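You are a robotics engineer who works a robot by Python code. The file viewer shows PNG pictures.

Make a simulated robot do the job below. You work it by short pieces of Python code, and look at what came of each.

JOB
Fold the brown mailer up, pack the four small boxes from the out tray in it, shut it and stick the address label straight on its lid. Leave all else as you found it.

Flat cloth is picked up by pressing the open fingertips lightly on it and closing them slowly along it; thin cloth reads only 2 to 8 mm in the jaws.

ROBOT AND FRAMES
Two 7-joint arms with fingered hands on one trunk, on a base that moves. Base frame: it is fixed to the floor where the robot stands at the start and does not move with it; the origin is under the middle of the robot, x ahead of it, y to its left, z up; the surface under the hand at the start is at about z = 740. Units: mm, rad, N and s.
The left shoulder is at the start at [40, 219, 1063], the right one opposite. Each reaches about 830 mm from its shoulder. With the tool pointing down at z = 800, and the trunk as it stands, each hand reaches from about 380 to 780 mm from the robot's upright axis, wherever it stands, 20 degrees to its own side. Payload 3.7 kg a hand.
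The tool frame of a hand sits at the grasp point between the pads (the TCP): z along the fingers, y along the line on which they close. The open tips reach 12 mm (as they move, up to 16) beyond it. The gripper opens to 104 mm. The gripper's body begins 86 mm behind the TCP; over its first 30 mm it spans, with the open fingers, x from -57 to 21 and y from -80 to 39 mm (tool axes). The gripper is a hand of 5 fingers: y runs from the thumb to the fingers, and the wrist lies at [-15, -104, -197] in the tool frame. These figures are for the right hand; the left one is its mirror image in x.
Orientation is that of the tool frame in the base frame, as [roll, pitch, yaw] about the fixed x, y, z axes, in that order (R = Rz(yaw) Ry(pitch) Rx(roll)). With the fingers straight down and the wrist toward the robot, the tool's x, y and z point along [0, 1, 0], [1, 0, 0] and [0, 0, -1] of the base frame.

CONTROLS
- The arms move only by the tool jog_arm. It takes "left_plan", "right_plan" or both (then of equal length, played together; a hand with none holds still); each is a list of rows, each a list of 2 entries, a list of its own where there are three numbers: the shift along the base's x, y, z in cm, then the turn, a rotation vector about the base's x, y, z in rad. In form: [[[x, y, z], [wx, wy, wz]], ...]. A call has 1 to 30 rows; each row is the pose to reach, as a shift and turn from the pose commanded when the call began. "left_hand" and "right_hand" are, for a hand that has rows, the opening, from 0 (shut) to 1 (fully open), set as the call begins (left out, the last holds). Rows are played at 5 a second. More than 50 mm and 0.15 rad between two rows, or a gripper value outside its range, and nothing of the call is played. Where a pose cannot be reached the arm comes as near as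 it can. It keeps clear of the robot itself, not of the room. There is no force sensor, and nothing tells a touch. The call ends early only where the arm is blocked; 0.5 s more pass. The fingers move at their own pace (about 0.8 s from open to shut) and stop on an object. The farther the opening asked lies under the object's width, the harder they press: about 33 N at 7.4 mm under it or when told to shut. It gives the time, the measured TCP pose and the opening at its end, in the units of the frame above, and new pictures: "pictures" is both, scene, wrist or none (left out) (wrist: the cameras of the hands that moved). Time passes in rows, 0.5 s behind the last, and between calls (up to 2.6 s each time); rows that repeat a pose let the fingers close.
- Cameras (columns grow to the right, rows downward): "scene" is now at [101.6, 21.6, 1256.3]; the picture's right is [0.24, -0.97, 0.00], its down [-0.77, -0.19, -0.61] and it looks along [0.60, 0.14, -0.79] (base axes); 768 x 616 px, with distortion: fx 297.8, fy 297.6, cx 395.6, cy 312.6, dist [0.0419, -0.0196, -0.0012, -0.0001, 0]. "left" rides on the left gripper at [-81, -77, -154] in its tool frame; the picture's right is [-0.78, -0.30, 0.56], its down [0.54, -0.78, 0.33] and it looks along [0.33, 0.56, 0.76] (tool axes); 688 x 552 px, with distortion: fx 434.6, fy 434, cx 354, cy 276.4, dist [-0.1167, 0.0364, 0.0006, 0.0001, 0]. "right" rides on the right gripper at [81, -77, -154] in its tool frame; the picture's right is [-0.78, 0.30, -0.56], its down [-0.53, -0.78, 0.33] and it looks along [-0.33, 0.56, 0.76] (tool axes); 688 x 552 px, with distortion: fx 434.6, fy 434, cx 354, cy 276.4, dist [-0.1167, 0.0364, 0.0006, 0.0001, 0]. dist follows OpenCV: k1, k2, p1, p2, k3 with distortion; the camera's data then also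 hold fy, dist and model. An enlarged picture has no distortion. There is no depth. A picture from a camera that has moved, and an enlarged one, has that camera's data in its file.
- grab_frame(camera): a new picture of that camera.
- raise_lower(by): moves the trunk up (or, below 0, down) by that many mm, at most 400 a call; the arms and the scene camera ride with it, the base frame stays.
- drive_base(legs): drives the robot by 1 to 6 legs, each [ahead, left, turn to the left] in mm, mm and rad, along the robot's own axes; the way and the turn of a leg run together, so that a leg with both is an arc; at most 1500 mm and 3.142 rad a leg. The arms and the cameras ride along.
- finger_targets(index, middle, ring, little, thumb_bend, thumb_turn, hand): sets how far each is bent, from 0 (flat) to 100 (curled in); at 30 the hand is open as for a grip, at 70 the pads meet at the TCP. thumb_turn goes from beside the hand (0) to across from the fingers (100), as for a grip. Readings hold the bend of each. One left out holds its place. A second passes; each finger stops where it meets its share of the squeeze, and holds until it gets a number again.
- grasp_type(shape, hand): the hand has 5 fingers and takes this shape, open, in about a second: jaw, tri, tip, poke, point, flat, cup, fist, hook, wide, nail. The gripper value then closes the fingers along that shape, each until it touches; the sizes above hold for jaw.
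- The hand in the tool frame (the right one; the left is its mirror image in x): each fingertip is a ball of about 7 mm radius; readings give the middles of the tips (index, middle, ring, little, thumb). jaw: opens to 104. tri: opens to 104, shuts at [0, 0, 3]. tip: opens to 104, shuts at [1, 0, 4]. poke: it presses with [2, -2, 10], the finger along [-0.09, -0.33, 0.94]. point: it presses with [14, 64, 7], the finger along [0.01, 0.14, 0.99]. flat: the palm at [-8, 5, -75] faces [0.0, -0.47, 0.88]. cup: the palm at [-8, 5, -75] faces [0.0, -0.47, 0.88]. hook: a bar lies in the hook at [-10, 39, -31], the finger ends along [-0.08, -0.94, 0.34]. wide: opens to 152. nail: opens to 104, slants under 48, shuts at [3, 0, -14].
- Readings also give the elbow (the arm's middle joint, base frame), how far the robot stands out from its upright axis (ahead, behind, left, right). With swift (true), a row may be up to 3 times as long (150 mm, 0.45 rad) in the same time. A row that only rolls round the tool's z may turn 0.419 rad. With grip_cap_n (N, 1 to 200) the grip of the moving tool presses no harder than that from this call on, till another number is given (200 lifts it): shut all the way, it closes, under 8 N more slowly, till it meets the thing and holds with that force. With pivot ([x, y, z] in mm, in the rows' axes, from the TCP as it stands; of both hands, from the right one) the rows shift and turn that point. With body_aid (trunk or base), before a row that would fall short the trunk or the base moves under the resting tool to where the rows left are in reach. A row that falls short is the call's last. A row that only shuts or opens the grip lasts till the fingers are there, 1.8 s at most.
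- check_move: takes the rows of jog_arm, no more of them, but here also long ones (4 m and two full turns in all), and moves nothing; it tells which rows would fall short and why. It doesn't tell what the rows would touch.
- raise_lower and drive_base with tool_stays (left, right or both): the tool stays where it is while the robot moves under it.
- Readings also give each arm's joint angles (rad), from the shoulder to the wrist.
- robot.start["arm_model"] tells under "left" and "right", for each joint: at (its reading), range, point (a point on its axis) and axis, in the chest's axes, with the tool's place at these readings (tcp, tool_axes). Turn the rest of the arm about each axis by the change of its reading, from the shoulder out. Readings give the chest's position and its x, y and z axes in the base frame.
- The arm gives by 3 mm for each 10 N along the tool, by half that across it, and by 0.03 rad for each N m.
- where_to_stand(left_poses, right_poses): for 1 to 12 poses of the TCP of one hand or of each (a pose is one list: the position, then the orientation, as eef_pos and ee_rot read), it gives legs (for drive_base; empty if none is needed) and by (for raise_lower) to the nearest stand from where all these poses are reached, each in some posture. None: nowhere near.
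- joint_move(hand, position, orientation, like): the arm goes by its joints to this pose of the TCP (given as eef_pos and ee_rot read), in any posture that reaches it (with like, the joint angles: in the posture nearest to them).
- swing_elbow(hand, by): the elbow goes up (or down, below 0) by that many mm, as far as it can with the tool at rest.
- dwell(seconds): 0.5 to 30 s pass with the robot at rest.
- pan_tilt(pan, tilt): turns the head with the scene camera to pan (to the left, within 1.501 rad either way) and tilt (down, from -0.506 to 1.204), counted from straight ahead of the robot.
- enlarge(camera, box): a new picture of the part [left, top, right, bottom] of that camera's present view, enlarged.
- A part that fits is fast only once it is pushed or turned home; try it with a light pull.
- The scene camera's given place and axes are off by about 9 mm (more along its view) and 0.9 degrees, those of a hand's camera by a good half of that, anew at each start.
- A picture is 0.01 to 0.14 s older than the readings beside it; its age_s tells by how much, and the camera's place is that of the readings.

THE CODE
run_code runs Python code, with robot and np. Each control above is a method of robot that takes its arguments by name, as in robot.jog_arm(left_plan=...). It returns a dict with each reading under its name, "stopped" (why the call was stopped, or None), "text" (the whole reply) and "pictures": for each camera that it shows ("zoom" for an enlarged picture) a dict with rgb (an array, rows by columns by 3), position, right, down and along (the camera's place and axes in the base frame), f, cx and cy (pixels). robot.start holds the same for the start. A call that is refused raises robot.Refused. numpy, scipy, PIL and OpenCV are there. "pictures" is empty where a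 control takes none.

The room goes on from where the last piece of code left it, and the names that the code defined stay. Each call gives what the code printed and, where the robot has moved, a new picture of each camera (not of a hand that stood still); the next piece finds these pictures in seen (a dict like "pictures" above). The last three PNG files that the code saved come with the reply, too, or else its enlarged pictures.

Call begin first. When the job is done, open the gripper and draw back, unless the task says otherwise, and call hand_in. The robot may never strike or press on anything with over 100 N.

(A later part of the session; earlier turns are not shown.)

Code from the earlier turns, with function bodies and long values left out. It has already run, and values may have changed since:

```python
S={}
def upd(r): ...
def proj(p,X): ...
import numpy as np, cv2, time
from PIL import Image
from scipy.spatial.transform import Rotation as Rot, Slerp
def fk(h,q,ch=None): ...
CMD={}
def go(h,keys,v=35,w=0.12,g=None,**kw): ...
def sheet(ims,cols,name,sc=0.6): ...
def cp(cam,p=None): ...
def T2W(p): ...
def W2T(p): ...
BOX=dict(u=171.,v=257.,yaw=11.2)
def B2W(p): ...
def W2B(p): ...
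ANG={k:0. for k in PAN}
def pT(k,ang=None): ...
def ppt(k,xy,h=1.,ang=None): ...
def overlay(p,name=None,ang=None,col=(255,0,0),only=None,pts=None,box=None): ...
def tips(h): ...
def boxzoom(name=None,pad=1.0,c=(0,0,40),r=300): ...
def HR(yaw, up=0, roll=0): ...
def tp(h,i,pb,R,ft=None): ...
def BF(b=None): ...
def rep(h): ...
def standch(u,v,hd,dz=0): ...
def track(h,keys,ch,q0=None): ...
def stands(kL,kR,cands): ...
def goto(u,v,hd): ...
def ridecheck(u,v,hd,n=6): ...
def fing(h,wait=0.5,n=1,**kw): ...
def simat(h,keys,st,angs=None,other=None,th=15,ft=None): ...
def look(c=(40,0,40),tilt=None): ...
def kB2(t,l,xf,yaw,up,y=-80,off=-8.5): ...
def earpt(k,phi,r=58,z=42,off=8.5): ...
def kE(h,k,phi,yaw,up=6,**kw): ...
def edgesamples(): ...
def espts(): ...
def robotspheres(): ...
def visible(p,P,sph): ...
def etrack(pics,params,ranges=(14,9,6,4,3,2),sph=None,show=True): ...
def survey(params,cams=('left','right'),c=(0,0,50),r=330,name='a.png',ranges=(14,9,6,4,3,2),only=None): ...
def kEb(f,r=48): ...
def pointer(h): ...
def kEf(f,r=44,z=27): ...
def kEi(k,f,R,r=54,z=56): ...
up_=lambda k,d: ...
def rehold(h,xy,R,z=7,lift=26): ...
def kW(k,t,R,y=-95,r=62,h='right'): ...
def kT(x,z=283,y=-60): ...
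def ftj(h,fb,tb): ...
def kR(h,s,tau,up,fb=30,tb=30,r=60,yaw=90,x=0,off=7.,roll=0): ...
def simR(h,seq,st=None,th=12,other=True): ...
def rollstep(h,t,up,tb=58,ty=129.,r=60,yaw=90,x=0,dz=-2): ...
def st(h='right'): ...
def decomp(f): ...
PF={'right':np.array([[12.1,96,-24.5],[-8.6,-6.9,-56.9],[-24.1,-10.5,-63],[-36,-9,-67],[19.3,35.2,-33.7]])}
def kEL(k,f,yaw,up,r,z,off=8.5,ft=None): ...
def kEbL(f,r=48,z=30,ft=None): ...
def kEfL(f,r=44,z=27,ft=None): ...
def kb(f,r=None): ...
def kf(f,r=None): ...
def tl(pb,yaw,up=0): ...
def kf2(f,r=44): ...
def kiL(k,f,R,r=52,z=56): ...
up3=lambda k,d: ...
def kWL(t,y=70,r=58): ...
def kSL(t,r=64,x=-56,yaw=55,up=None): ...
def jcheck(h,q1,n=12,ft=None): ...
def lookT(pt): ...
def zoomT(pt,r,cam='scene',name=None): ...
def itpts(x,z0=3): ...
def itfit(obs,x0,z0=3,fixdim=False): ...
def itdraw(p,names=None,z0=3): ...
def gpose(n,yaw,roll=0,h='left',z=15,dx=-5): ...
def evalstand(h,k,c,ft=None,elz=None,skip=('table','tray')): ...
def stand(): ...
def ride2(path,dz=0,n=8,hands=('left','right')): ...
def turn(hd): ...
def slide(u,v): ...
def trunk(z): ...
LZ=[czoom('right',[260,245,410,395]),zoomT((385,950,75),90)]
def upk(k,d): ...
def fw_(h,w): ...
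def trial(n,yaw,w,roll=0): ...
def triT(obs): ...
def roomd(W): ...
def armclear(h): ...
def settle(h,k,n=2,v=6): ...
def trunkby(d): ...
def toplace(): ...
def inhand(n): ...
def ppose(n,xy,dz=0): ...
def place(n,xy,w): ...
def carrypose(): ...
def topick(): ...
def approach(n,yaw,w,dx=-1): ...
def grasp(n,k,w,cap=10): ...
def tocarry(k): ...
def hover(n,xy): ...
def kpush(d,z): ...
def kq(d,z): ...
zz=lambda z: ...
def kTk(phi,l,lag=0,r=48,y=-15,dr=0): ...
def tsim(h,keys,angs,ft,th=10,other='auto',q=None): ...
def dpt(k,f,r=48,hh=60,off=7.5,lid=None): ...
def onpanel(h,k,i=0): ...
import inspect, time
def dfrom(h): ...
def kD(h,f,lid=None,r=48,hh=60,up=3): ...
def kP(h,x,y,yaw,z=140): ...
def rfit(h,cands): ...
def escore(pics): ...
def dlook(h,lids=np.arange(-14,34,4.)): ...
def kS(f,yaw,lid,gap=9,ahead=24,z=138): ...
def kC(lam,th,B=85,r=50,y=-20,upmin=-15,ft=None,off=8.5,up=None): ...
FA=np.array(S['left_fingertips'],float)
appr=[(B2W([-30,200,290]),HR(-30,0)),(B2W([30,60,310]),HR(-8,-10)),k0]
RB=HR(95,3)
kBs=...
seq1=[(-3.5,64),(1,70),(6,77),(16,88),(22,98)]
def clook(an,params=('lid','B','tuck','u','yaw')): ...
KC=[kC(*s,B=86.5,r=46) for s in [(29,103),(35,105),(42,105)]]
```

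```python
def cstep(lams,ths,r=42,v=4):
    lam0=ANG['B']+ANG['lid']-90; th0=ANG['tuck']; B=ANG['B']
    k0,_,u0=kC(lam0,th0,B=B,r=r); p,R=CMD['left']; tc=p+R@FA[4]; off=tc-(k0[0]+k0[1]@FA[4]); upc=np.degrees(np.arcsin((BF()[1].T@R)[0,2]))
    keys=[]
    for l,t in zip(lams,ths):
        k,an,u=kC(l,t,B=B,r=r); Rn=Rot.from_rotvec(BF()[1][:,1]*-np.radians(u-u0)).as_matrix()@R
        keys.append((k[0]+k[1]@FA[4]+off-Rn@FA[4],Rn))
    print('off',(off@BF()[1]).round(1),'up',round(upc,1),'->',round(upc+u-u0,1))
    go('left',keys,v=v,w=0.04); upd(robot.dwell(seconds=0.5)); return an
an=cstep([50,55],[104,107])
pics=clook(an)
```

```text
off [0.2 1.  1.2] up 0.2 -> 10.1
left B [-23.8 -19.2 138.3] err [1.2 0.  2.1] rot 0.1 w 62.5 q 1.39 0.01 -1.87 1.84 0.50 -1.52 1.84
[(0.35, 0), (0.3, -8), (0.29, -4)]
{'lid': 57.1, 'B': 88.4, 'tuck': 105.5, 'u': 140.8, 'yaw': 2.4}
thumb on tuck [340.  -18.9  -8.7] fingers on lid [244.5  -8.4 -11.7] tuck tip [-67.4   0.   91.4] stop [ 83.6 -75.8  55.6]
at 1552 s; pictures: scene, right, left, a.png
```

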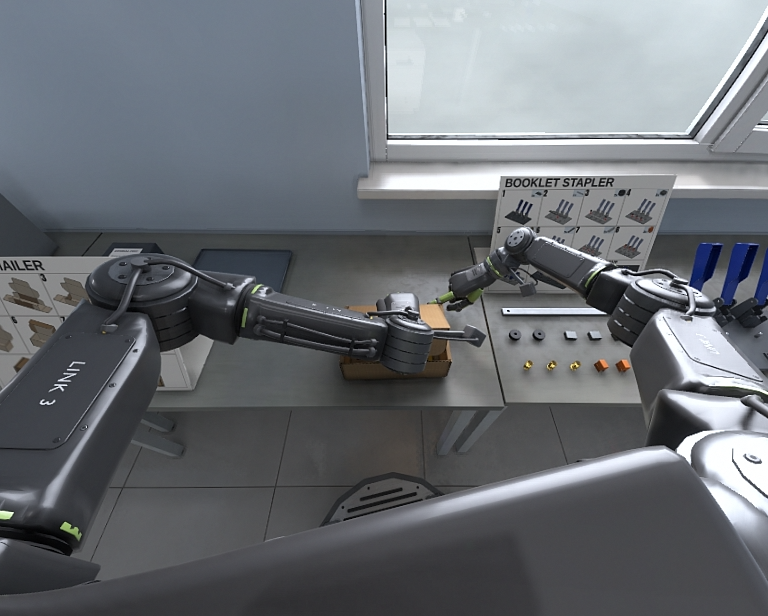

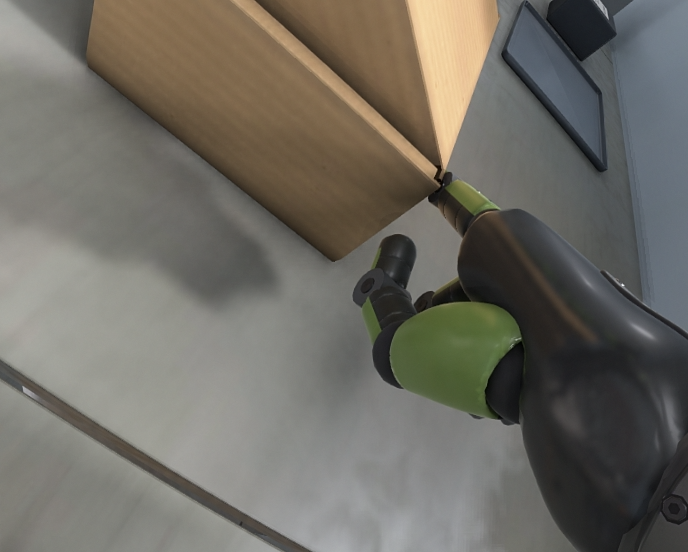

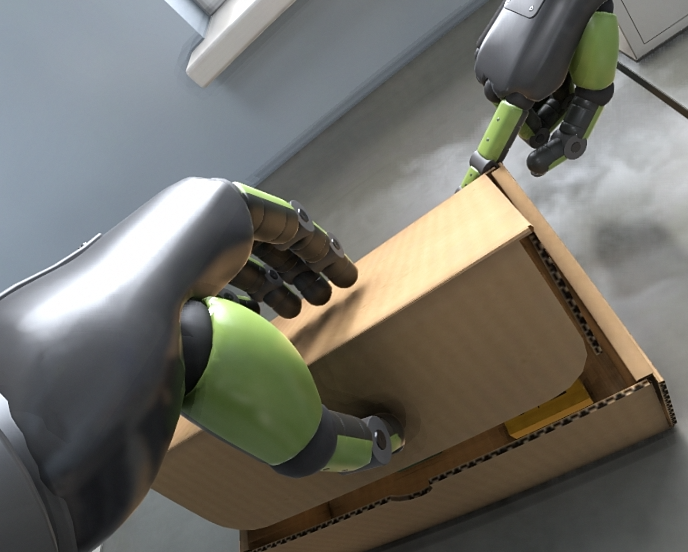

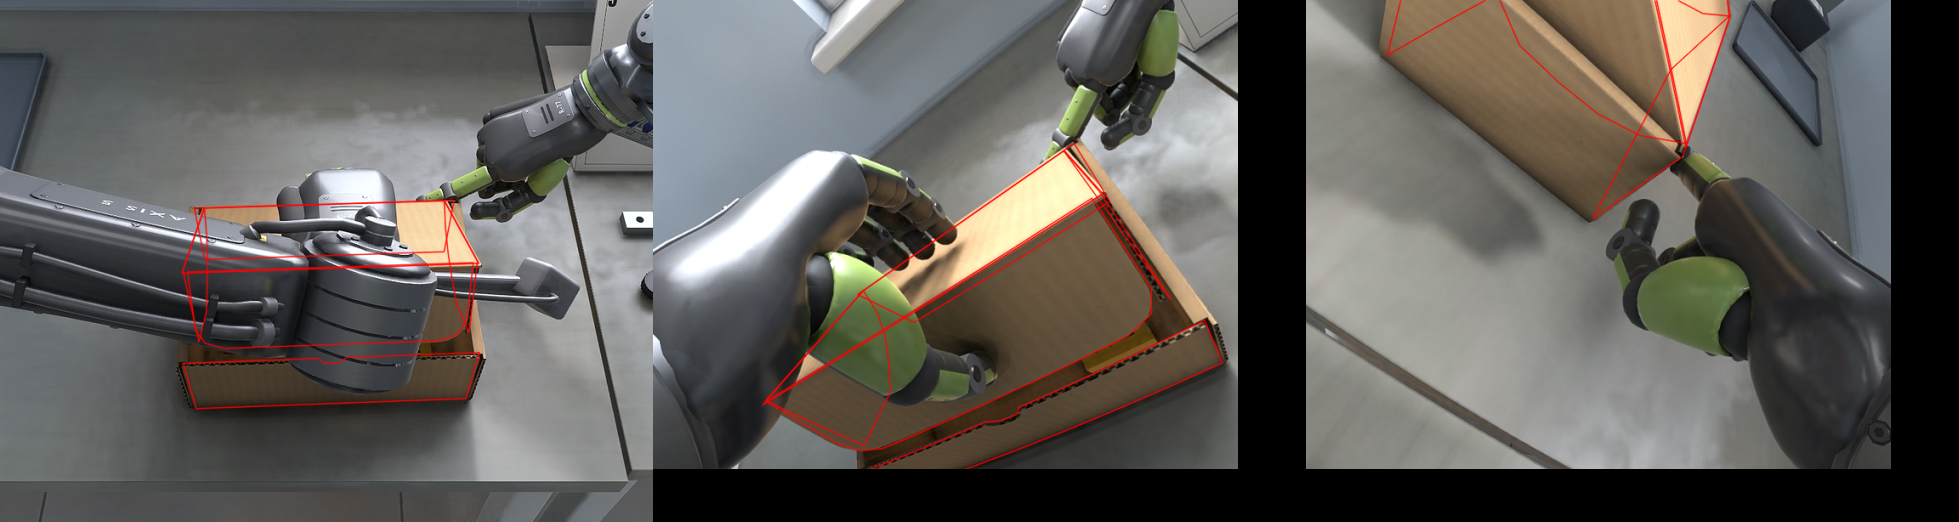

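```python
an=cstep([60,63,66],[106.5,106.5,106],r=40)
pics=clook(an)
```

```text
off [-1.3  0.5 -0.1] up 10.1 -> 20.7
left B [-38.6 -19.4 117.9] err [-1.8 -0.   2. ] rot 0.3 w 62.8 q 1.31 -0.02 -1.99 1.87 0.22 -1.62 1.96
[(0.35, -4), (0.34, -8), (0.32, 0)]
{'lid': 64.7, 'B': 87.0, 'tuck': 98.9, 'u': 140.1, 'yaw': 2.1}
thumb on tuck [351.8 -20.2  -5.6] fingers on lid [247.9  -8.9  -3.2] tuck tip [-74.2   0.   77.7] stop [ 84.3 -73.7  59.2]
at 1555 s; pictures: scene, left, a.png
```

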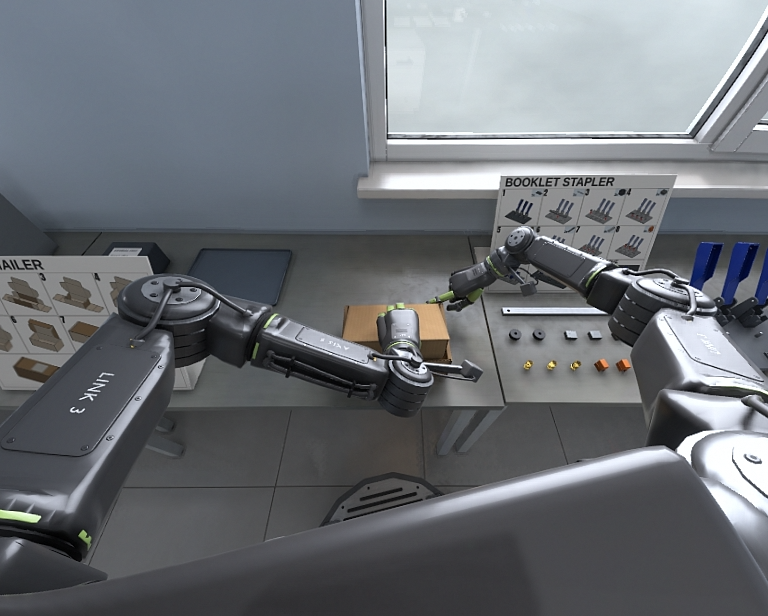

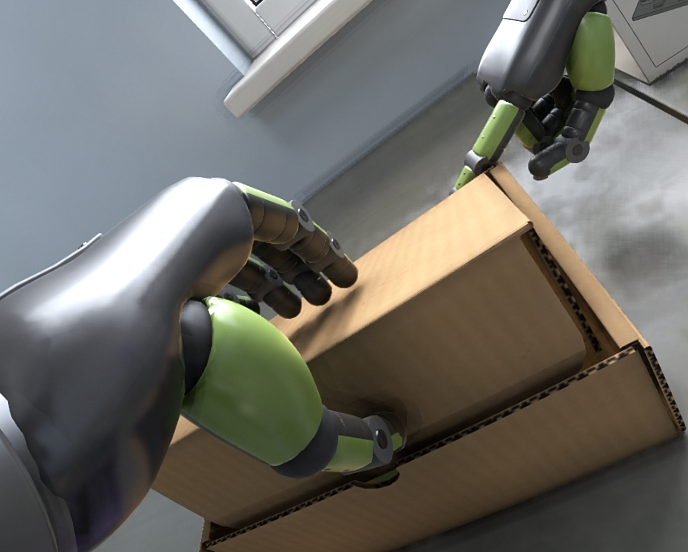

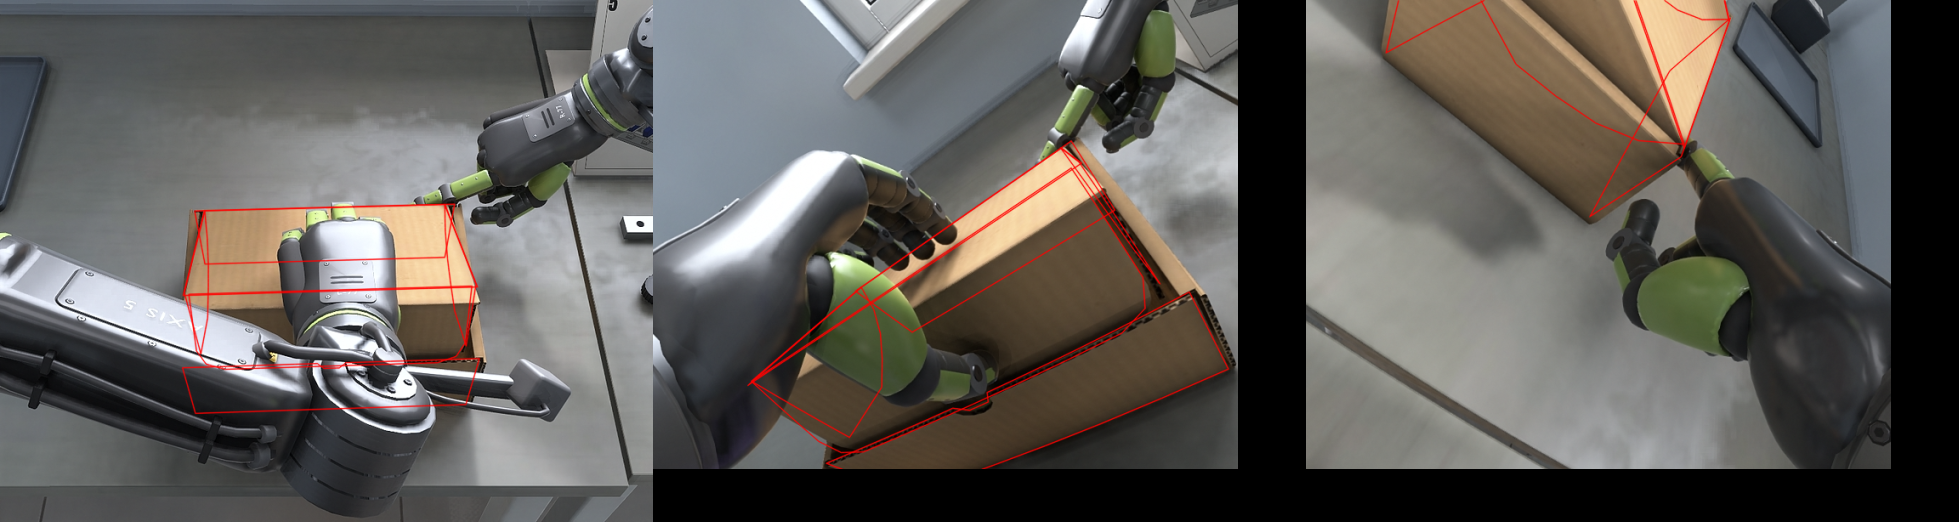

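```python
ANG.update(B=88.4,lid=68,tuck=105); BOX.update(u=141,yaw=2.3)
etrack(pics,['lid','B','tuck','u','yaw','F'],ranges=(5,4,3,2))
print('thumb on tuck',onpanel('left','tuck',4),'fingers on lid',onpanel('left','lid',1),'tuck tip',ppt('tuck',(376,0),1)[0].round(1),W2B(tips('left'))[4].round(1))
z=zoomT(W2T(B2W([-72,-55,80])),70,'left',None)
sheet([overlay(pics[1],only=['lid','tuck','F','B']),z['rgb']],2,'a.png',sc=1)
```

```text
{'lid': 69.3, 'B': 87.4, 'tuck': 101.6, 'u': 140.3, 'yaw': 2.0, 'F': 92.0}
thumb on tuck [338.2 -20.2  -8.9] fingers on lid [246.9  -8.9 -11.4] tuck tip [-70.7   0.   63.7] [-72.6 -20.2 102.8]
at 1555 s; pictures: a.png
```

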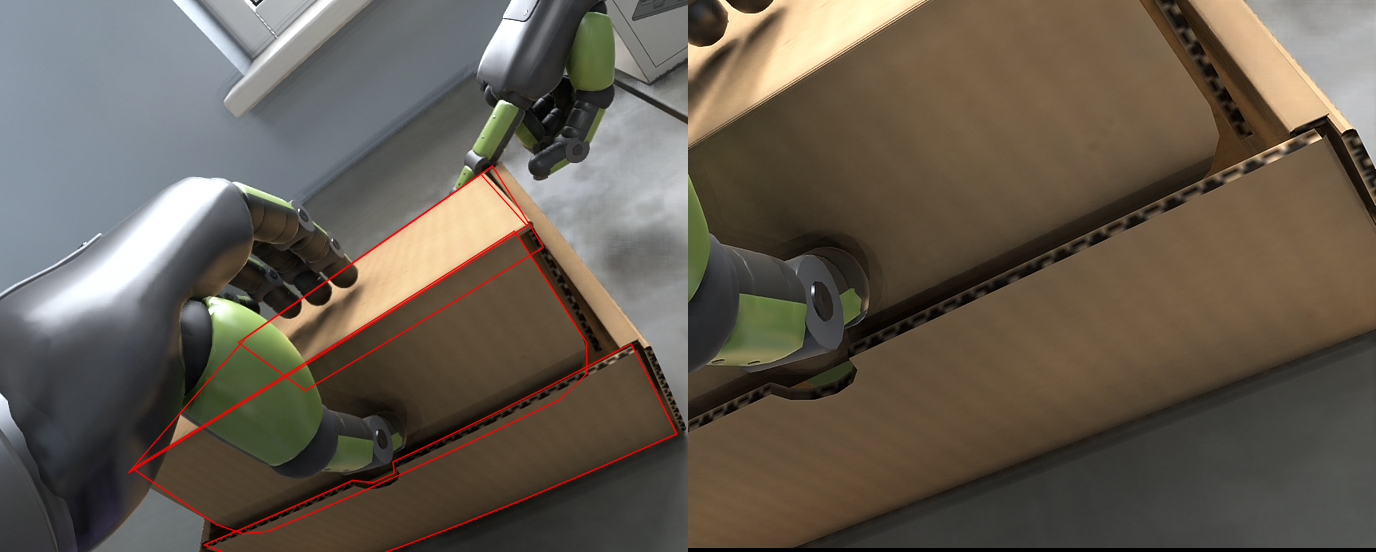

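```python
ANG.update(tuck=104,B=88,lid=68.5)
def rotabout(k,c,deg,shift=(0,0,0)):
    Q=Rot.from_rotvec(BF()[1][:,1]*-np.radians(deg)).as_matrix(); return (c+Q@(k[0]-c)+BF()[1]@np.array(shift,float),Q@k[1])
k=CMD['left']; k1=rotabout(k,k[0]+k[1]@FA[4],-3)
hinge=B2W(ppt('lid',(154,0),1)[0]); k2=rotabout(k1,hinge,3)
go('left',[k1,k2],v=3,w=0.03); print(S['left_bend'],W2B(tips('left')).round(1))
fing('left',thumb_bend=25); print(S['left_bend'],W2B(tips('left')).round(1))
ANG.update(lid=71,tuck=100)
pics=survey(['lid','B','u','yaw','F'],c=(0,0,90),r=240,name=None,ranges=(6,4,3,2)); z=zoomT(W2T(B2W([-72,-55,80])),70,'left',None)
sheet([overlay(pics[1],only=['lid','tuck','F','B']),z['rgb']],2,'a.png',sc=1)
```

```text
left B [-37.1 -22.  109.9] err [ 0.  -2.4  1.8] rot 0.2 w 63.5 q 1.29 -0.02 -2.00 1.85 0.21 -1.61 1.96
[46.0, 46.0, 46.0, 46.0, 45.0, 100.0] [[  0.1 -28.4 119.4]
 [ -0.2 -11.2 119.2]
 [ -0.1   4.7 124. ]
 [ -3.6  21.2 136.4]
 [-73.5 -21.   92.8]]
[46.0, 46.0, 46.0, 46.0, 33.0, 100.0] [[  0.7 -26.6 118.1]
 [  0.4  -9.4 117.9]
 [  0.5   6.5 122.7]
 [ -3.   23.  135.2]
 [-94.5 -16.4  87.1]]
{'lid': 71.4, 'B': 88.1, 'u': 141.0, 'yaw': 0.1, 'F': 91.1}
at 1558 s; pictures: scene, right, left, a.png
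```

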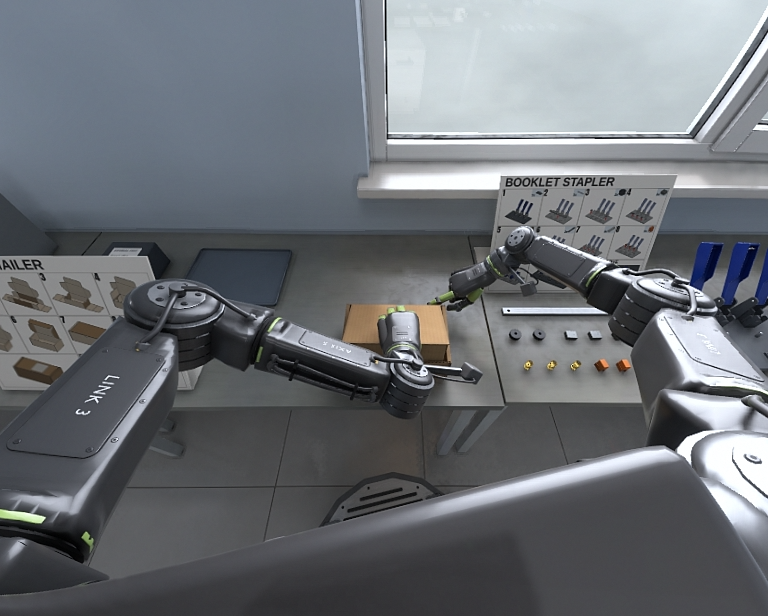

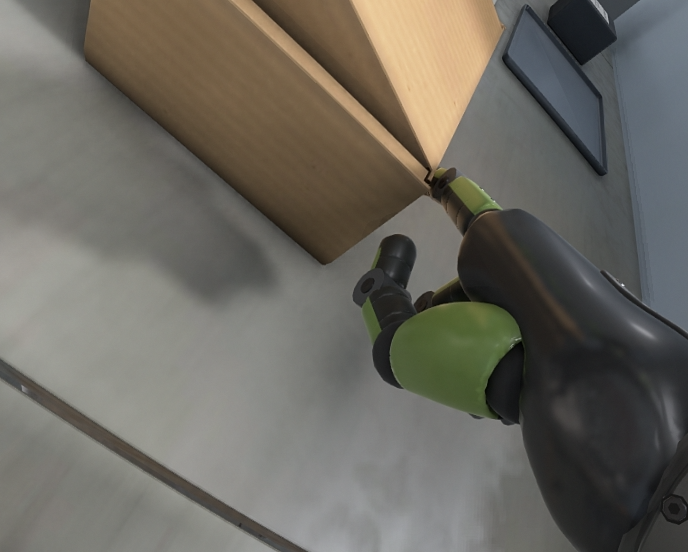

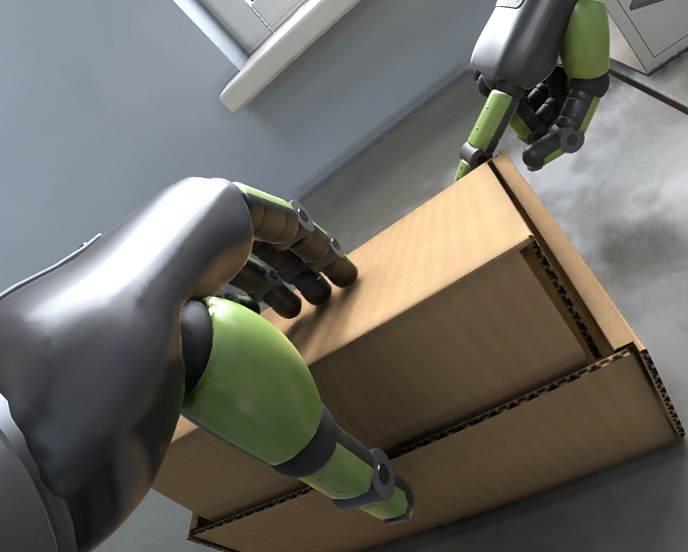

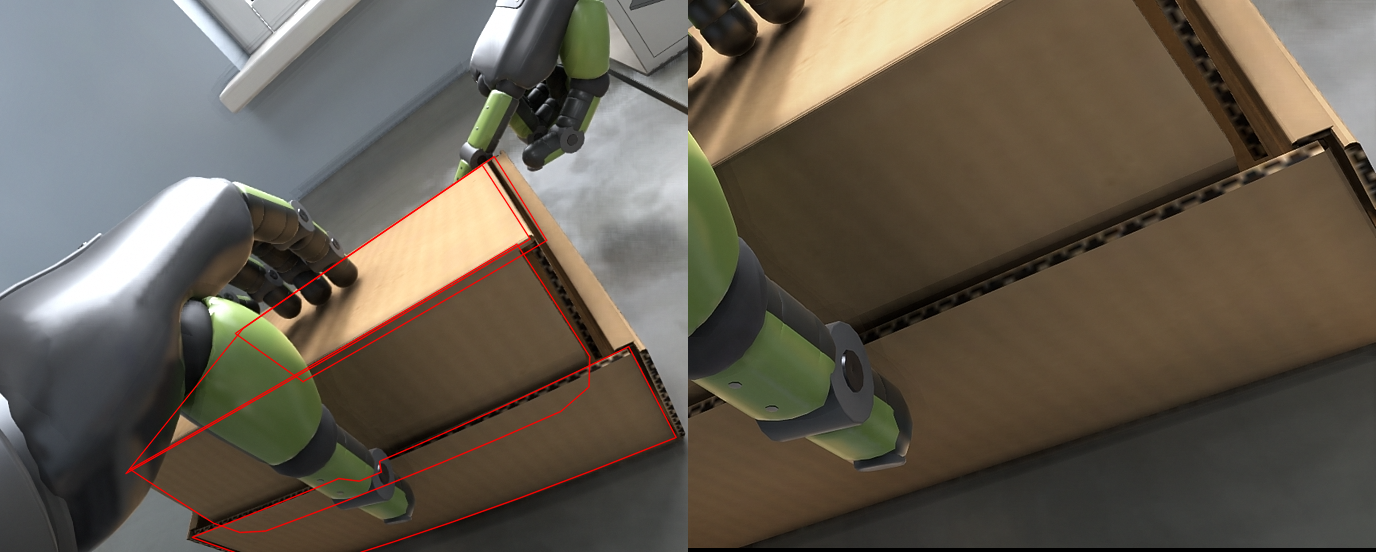

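```python
p0,R0=CMD['left']; A=BF()[1]
keys=[(p0+A@np.array(d),R0) for d in ([-3,0,-10],[-5,0,-19],[-5.5,0,-26])]
tsim('left',keys,[dict(lid=78,tuck=96),dict(lid=85,tuck=92),dict(lid=89,tuck=90)],None,th=10)
go('left',keys,v=3); upd(robot.dwell(seconds=0.5)); print(W2B(tips('left')).round(1))
ANG.update(lid=89,tuck=90)
pics=survey(['lid','B','u','v','yaw','F'],c=(0,0,70),r=220,name=None,ranges=(8,6,4,3,2))
sheet([pics[0]['rgb'],overlay(pics[1],only=['lid','tuck','F','B']),overlay(pics[2],only=['lid','F','B'])],3,'a.png',sc=0.85)
```

```text
0 e0 m0.38 1.3 -0.0 -2.0 1.8 0.2 -1.6 2.0 | lid:-1(middle)
1 e0 m0.38 1.3 -0.0 -2.0 1.8 0.2 -1.6 2.0 | lid:-0(middle)
2 e0 m0.37 1.2 -0.0 -2.0 1.8 0.2 -1.6 2.0 | lid:-1(middle)
left B [-42.1 -20.1  85.7] err [0.5 0.7 3.6] rot 0.4 w 86.1 q 1.19 -0.01 -2.00 1.81 0.11 -1.61 1.93
[[  -5.   -25.4   95.3]
 [  -4.5   -8.6   95.3]
 [  -6.2    7.7   99.9]
 [ -10.4   24.1  112.3]
 [-100.1  -18.2   63.4]]
{'lid': 87.1, 'B': 89.1, 'u': 142.4, 'v': 238.9, 'yaw': -0.4, 'F': 89.9}
at 1561 s; pictures: scene, left, a.png
```

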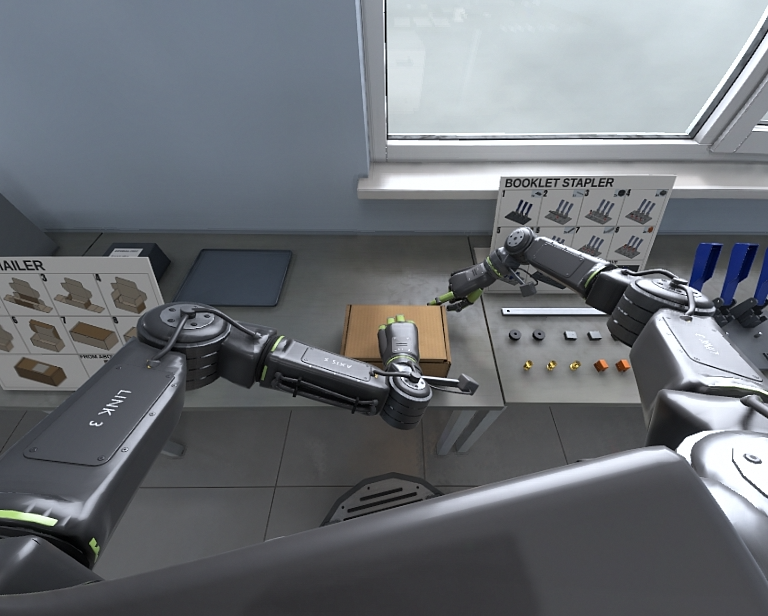

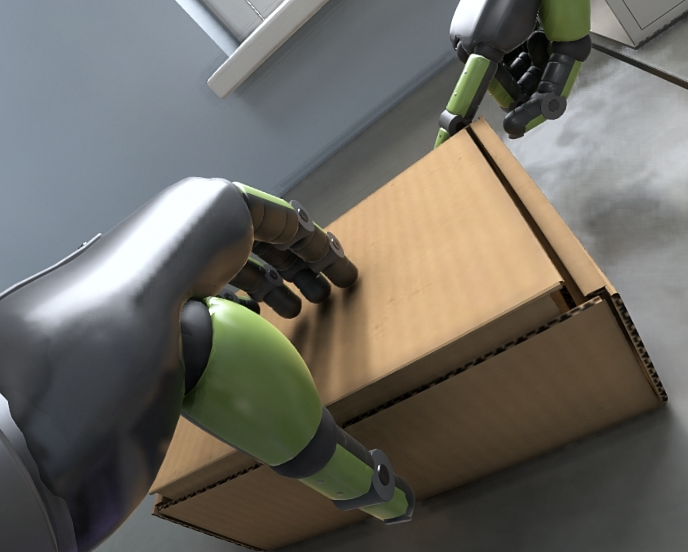

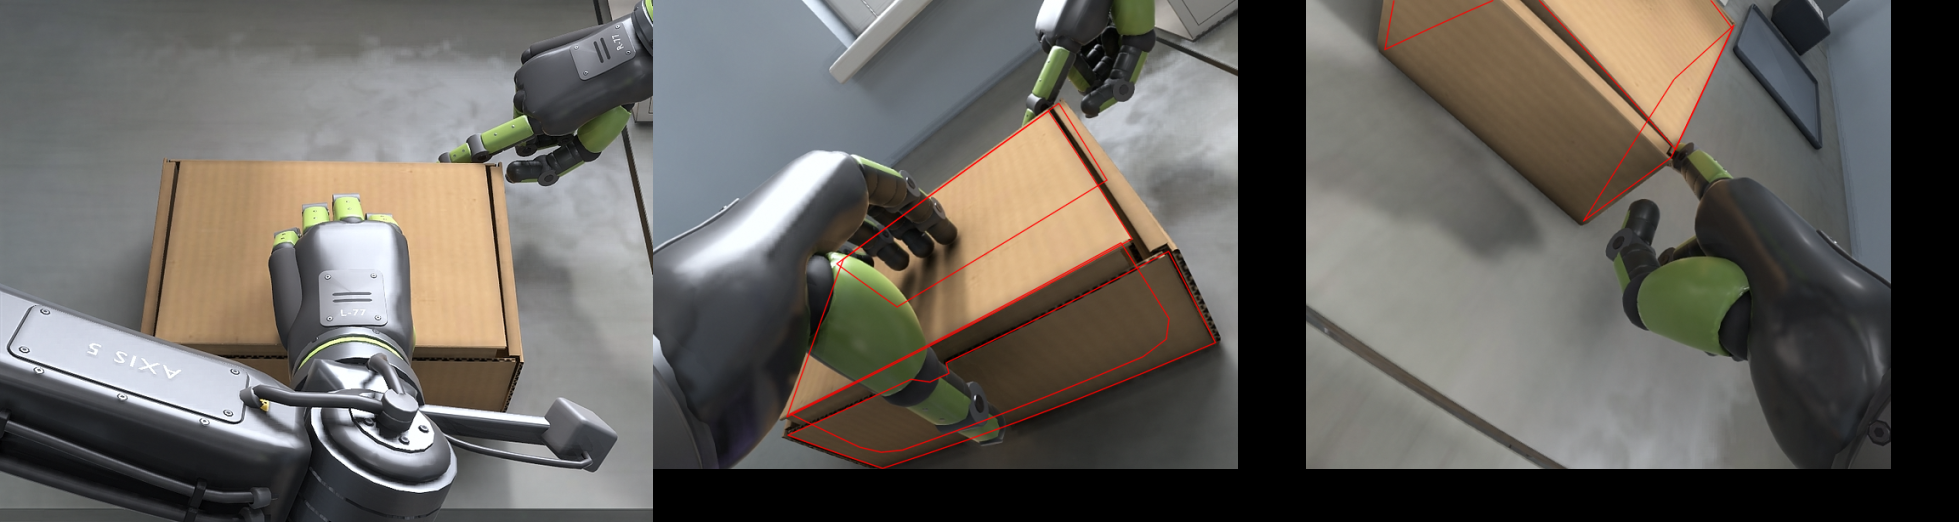

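```python
for i in range(2):
    p0,R0=CMD['left']; go('left',[(p0+[0,0,-4.5],R0)],v=2); upd(robot.dwell(seconds=0.5)); print(W2B(tips('left'))[1].round(1))
    pics=survey(['lid','B','F'],c=(0,0,70),r=220,name=None,ranges=(6,4,3,2))
sheet([pics[0]['rgb'],overlay(pics[1],only=['lid','tuck','F','B']),pics[2]['rgb']],3,'a.png',sc=0.85)
```

```text
left B [-44.4 -20.3  80. ] err [-0.5 -0.5  2.4] rot 0.3 w 86.0 q 1.18 -0.01 -2.00 1.80 0.10 -1.60 1.94
[-6.7 -8.4 89.6]
{'lid': 89.0, 'B': 89.0, 'F': 90.7}
left B [-44.4 -19.7  76.7] err [-0.5  0.2  3.6] rot 0.4 w 86.0 q 1.18 -0.01 -2.01 1.79 0.09 -1.59 1.94
[-6.7 -7.8 86.5]
{'lid': 89.4, 'B': 89.1, 'F': 89.1}
at 1564 s; pictures: scene, left, a.png
```

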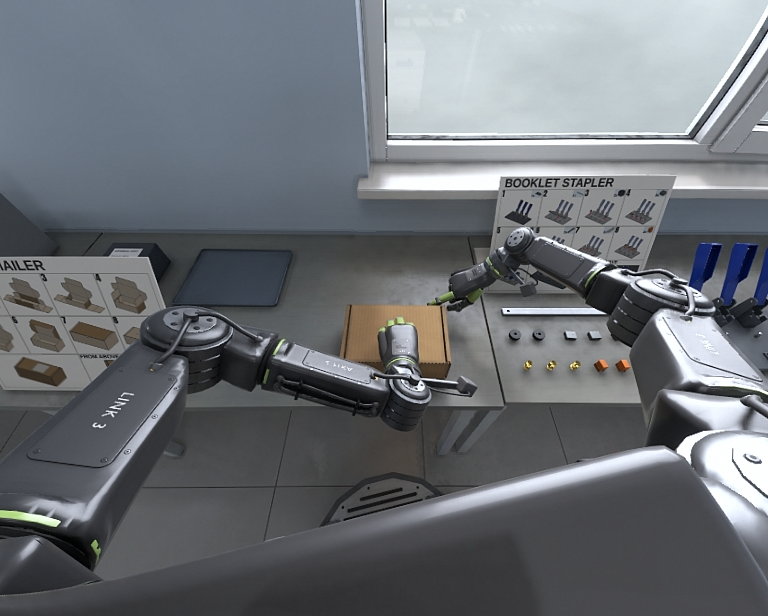

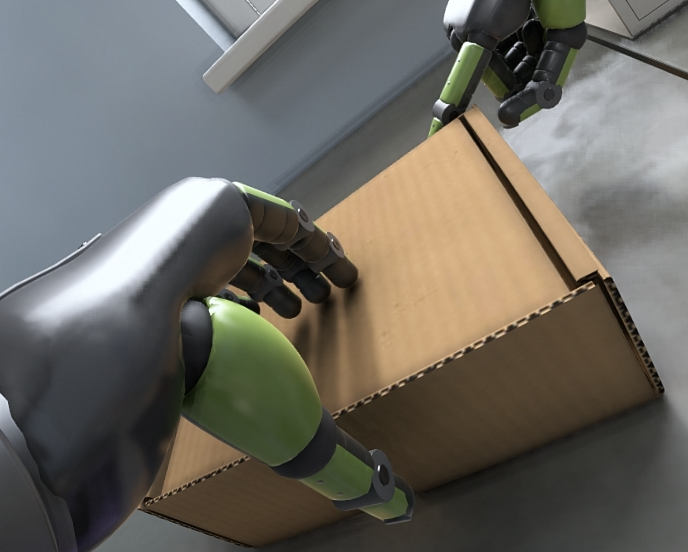

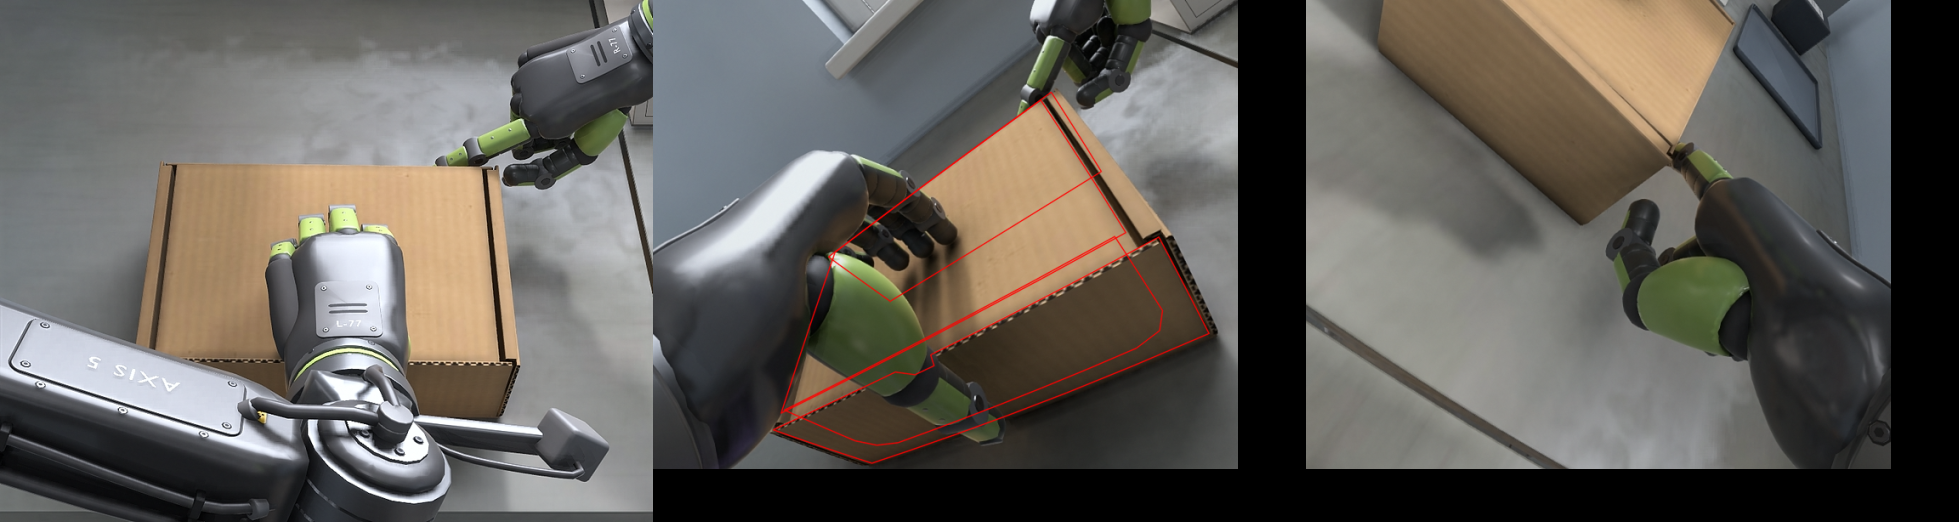

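```python
p0,R0=CMD['left']; go('left',[(p0+[0,0,12],R0)],v=2,quiet=True); go('left',[(p0+[0,0,45],R0)],v=8)
p0,R0=CMD['right']; A=BF()[1]
go('right',[(p0+A@np.array([14,0,0]),R0),(p0+A@np.array([14,-70,20]),R0),(B2W([-10,-250,110]),HR(70,3))],v=18)
go('left',[(B2W([-40,60,150]),HR(-10,10)),(B2W([-40,200,110]),HR(-55,10))],v=28)
upd(robot.dwell(seconds=5))
ANG.update(lid=90,B=89,tuck=88)
pics=survey(['lid','B','u','v','yaw','F'],c=(0,0,60),r=200,name=None,ranges=(8,6,4,3,2))
sheet([pics[0]['rgb'],pics[1]['rgb'],pics[2]['rgb']]+[overlay(p,only=['lid','F','B']) for p in pics],3,'a.png',sc=0.85)
```

```text
left B [-44.1 -19.7 118.1] err [-0.2  0.2  0. ] rot 0.2 w 86.8 q 1.24 0.01 -1.93 1.89 0.17 -1.66 1.89
right B [ -11.1 -252.1  112. ] err [-1.1 -2.1  2. ] rot 0.2 w 46.2 q 0.83 1.48 -1.26 1.85 2.00 -0.67 -0.99
left B [-39.6 200.3 111.3] err [0.4 0.3 1.3] rot 0.2 w 86.8 q 1.83 0.65 -2.52 1.81 0.58 0.12 0.94
{'lid': 95.6, 'B': 88.4, 'u': 140.5, 'v': 239.5, 'yaw': -0.7, 'F': 90.9}
at 1578 s; pictures: scene, right, left, a.png
```

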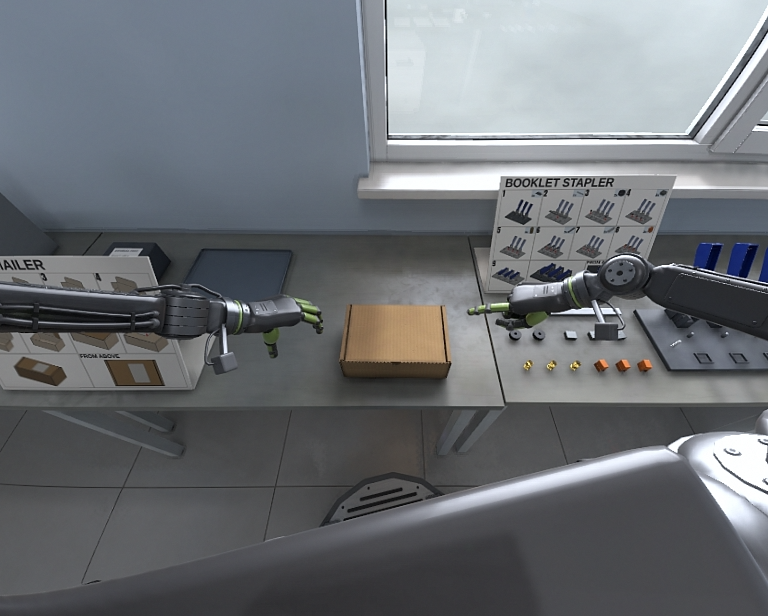

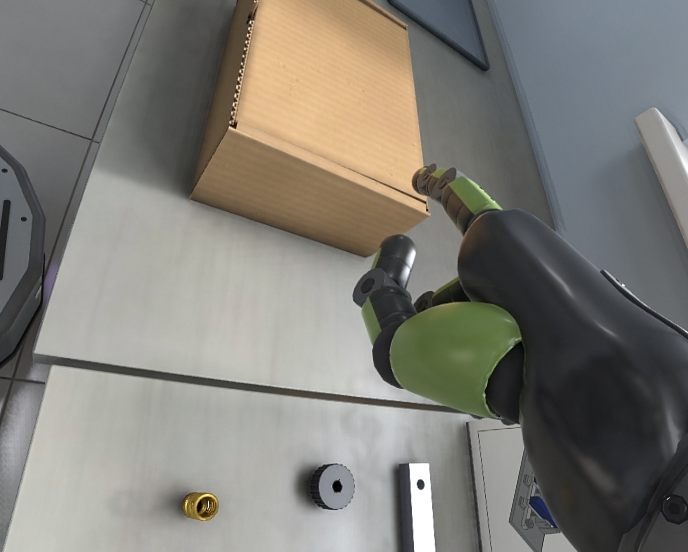

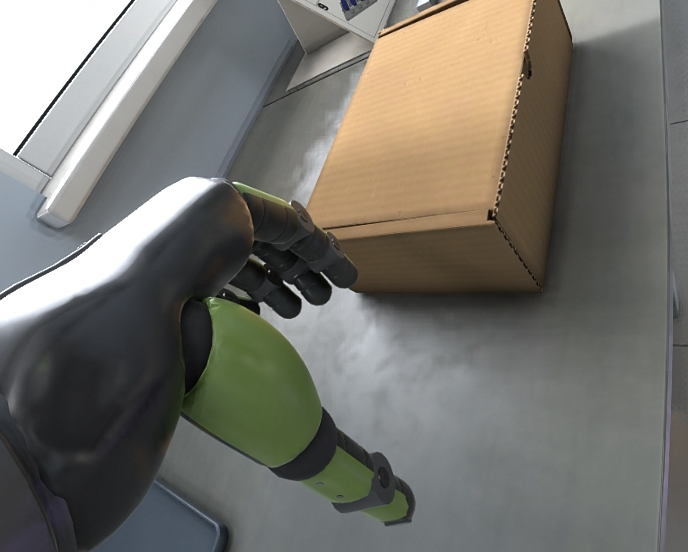

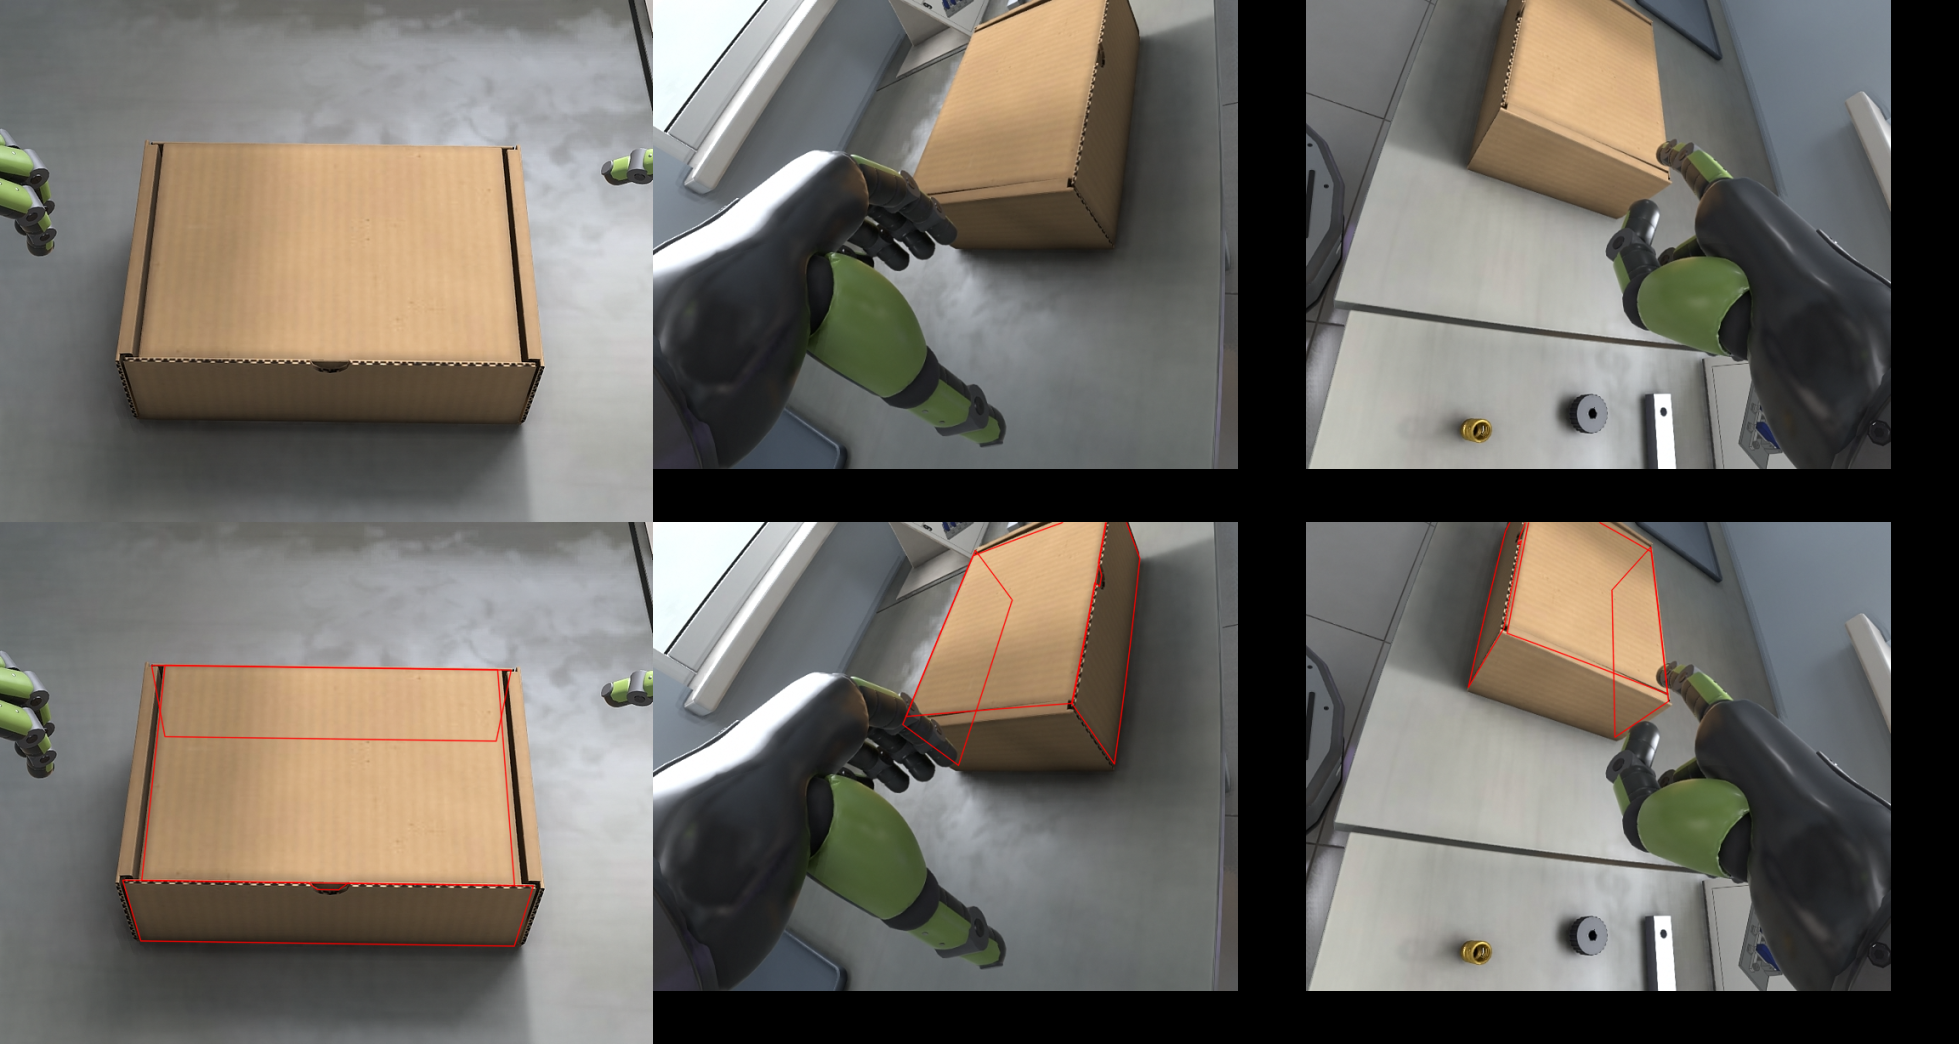

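```python
ANG.update(lid=91.5,B=88.5,tuck=88)
print(armclear('left'),W2T(S['left_elbow']).round(), [W2T(x).round() for x in fk('left',S['left_joint angles'])[2][[3,5]]])
z=zoomT([150,760,150],260,'scene',None); im=np.ascontiguousarray(z['rgb']).copy()
for P in ([187.5,692.6,262],[30,692,0],[228,692,0]):
    cv2.circle(im,tuple(proj(z,T2W(P))[0].astype(int)),5,(255,0,0),1)
Image.fromarray(im).save('a.png'); print(type(LZ),len(LZ))
```

```text
[-115.  700.  499.] [array([-114.,  694.,  501.]), array([ 37., 559., 289.])]
<class 'list'> 5
at 1578 s; pictures: a.png
```

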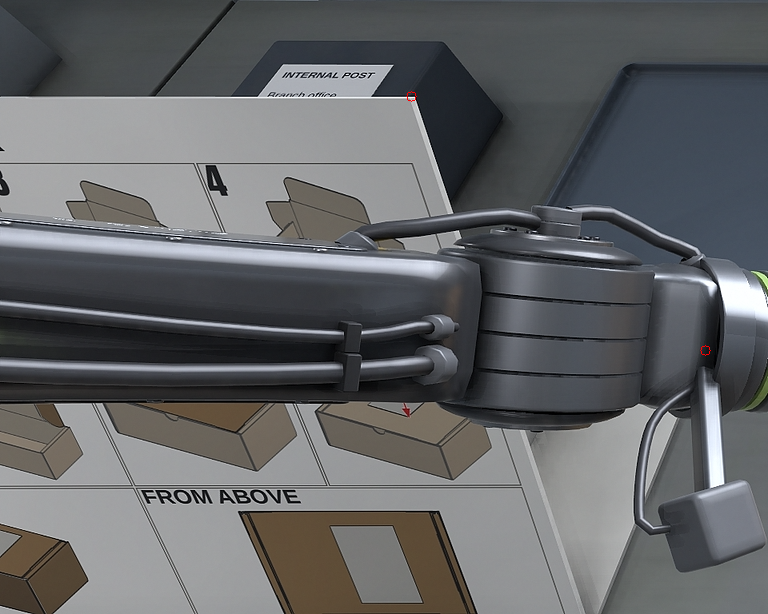

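```python
sheet([p['rgb'] for p in LZ],3,'a.png',sc=0.85)
for p in LZ: print(W2T(p['position']).round(),p['rgb'].shape)
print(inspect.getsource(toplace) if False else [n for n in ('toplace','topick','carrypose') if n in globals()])
```

```text
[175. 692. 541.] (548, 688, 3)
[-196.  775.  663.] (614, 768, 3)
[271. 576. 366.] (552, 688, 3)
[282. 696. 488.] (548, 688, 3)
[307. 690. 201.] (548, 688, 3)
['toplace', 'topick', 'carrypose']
at 1578 s; pictures: a.png
```

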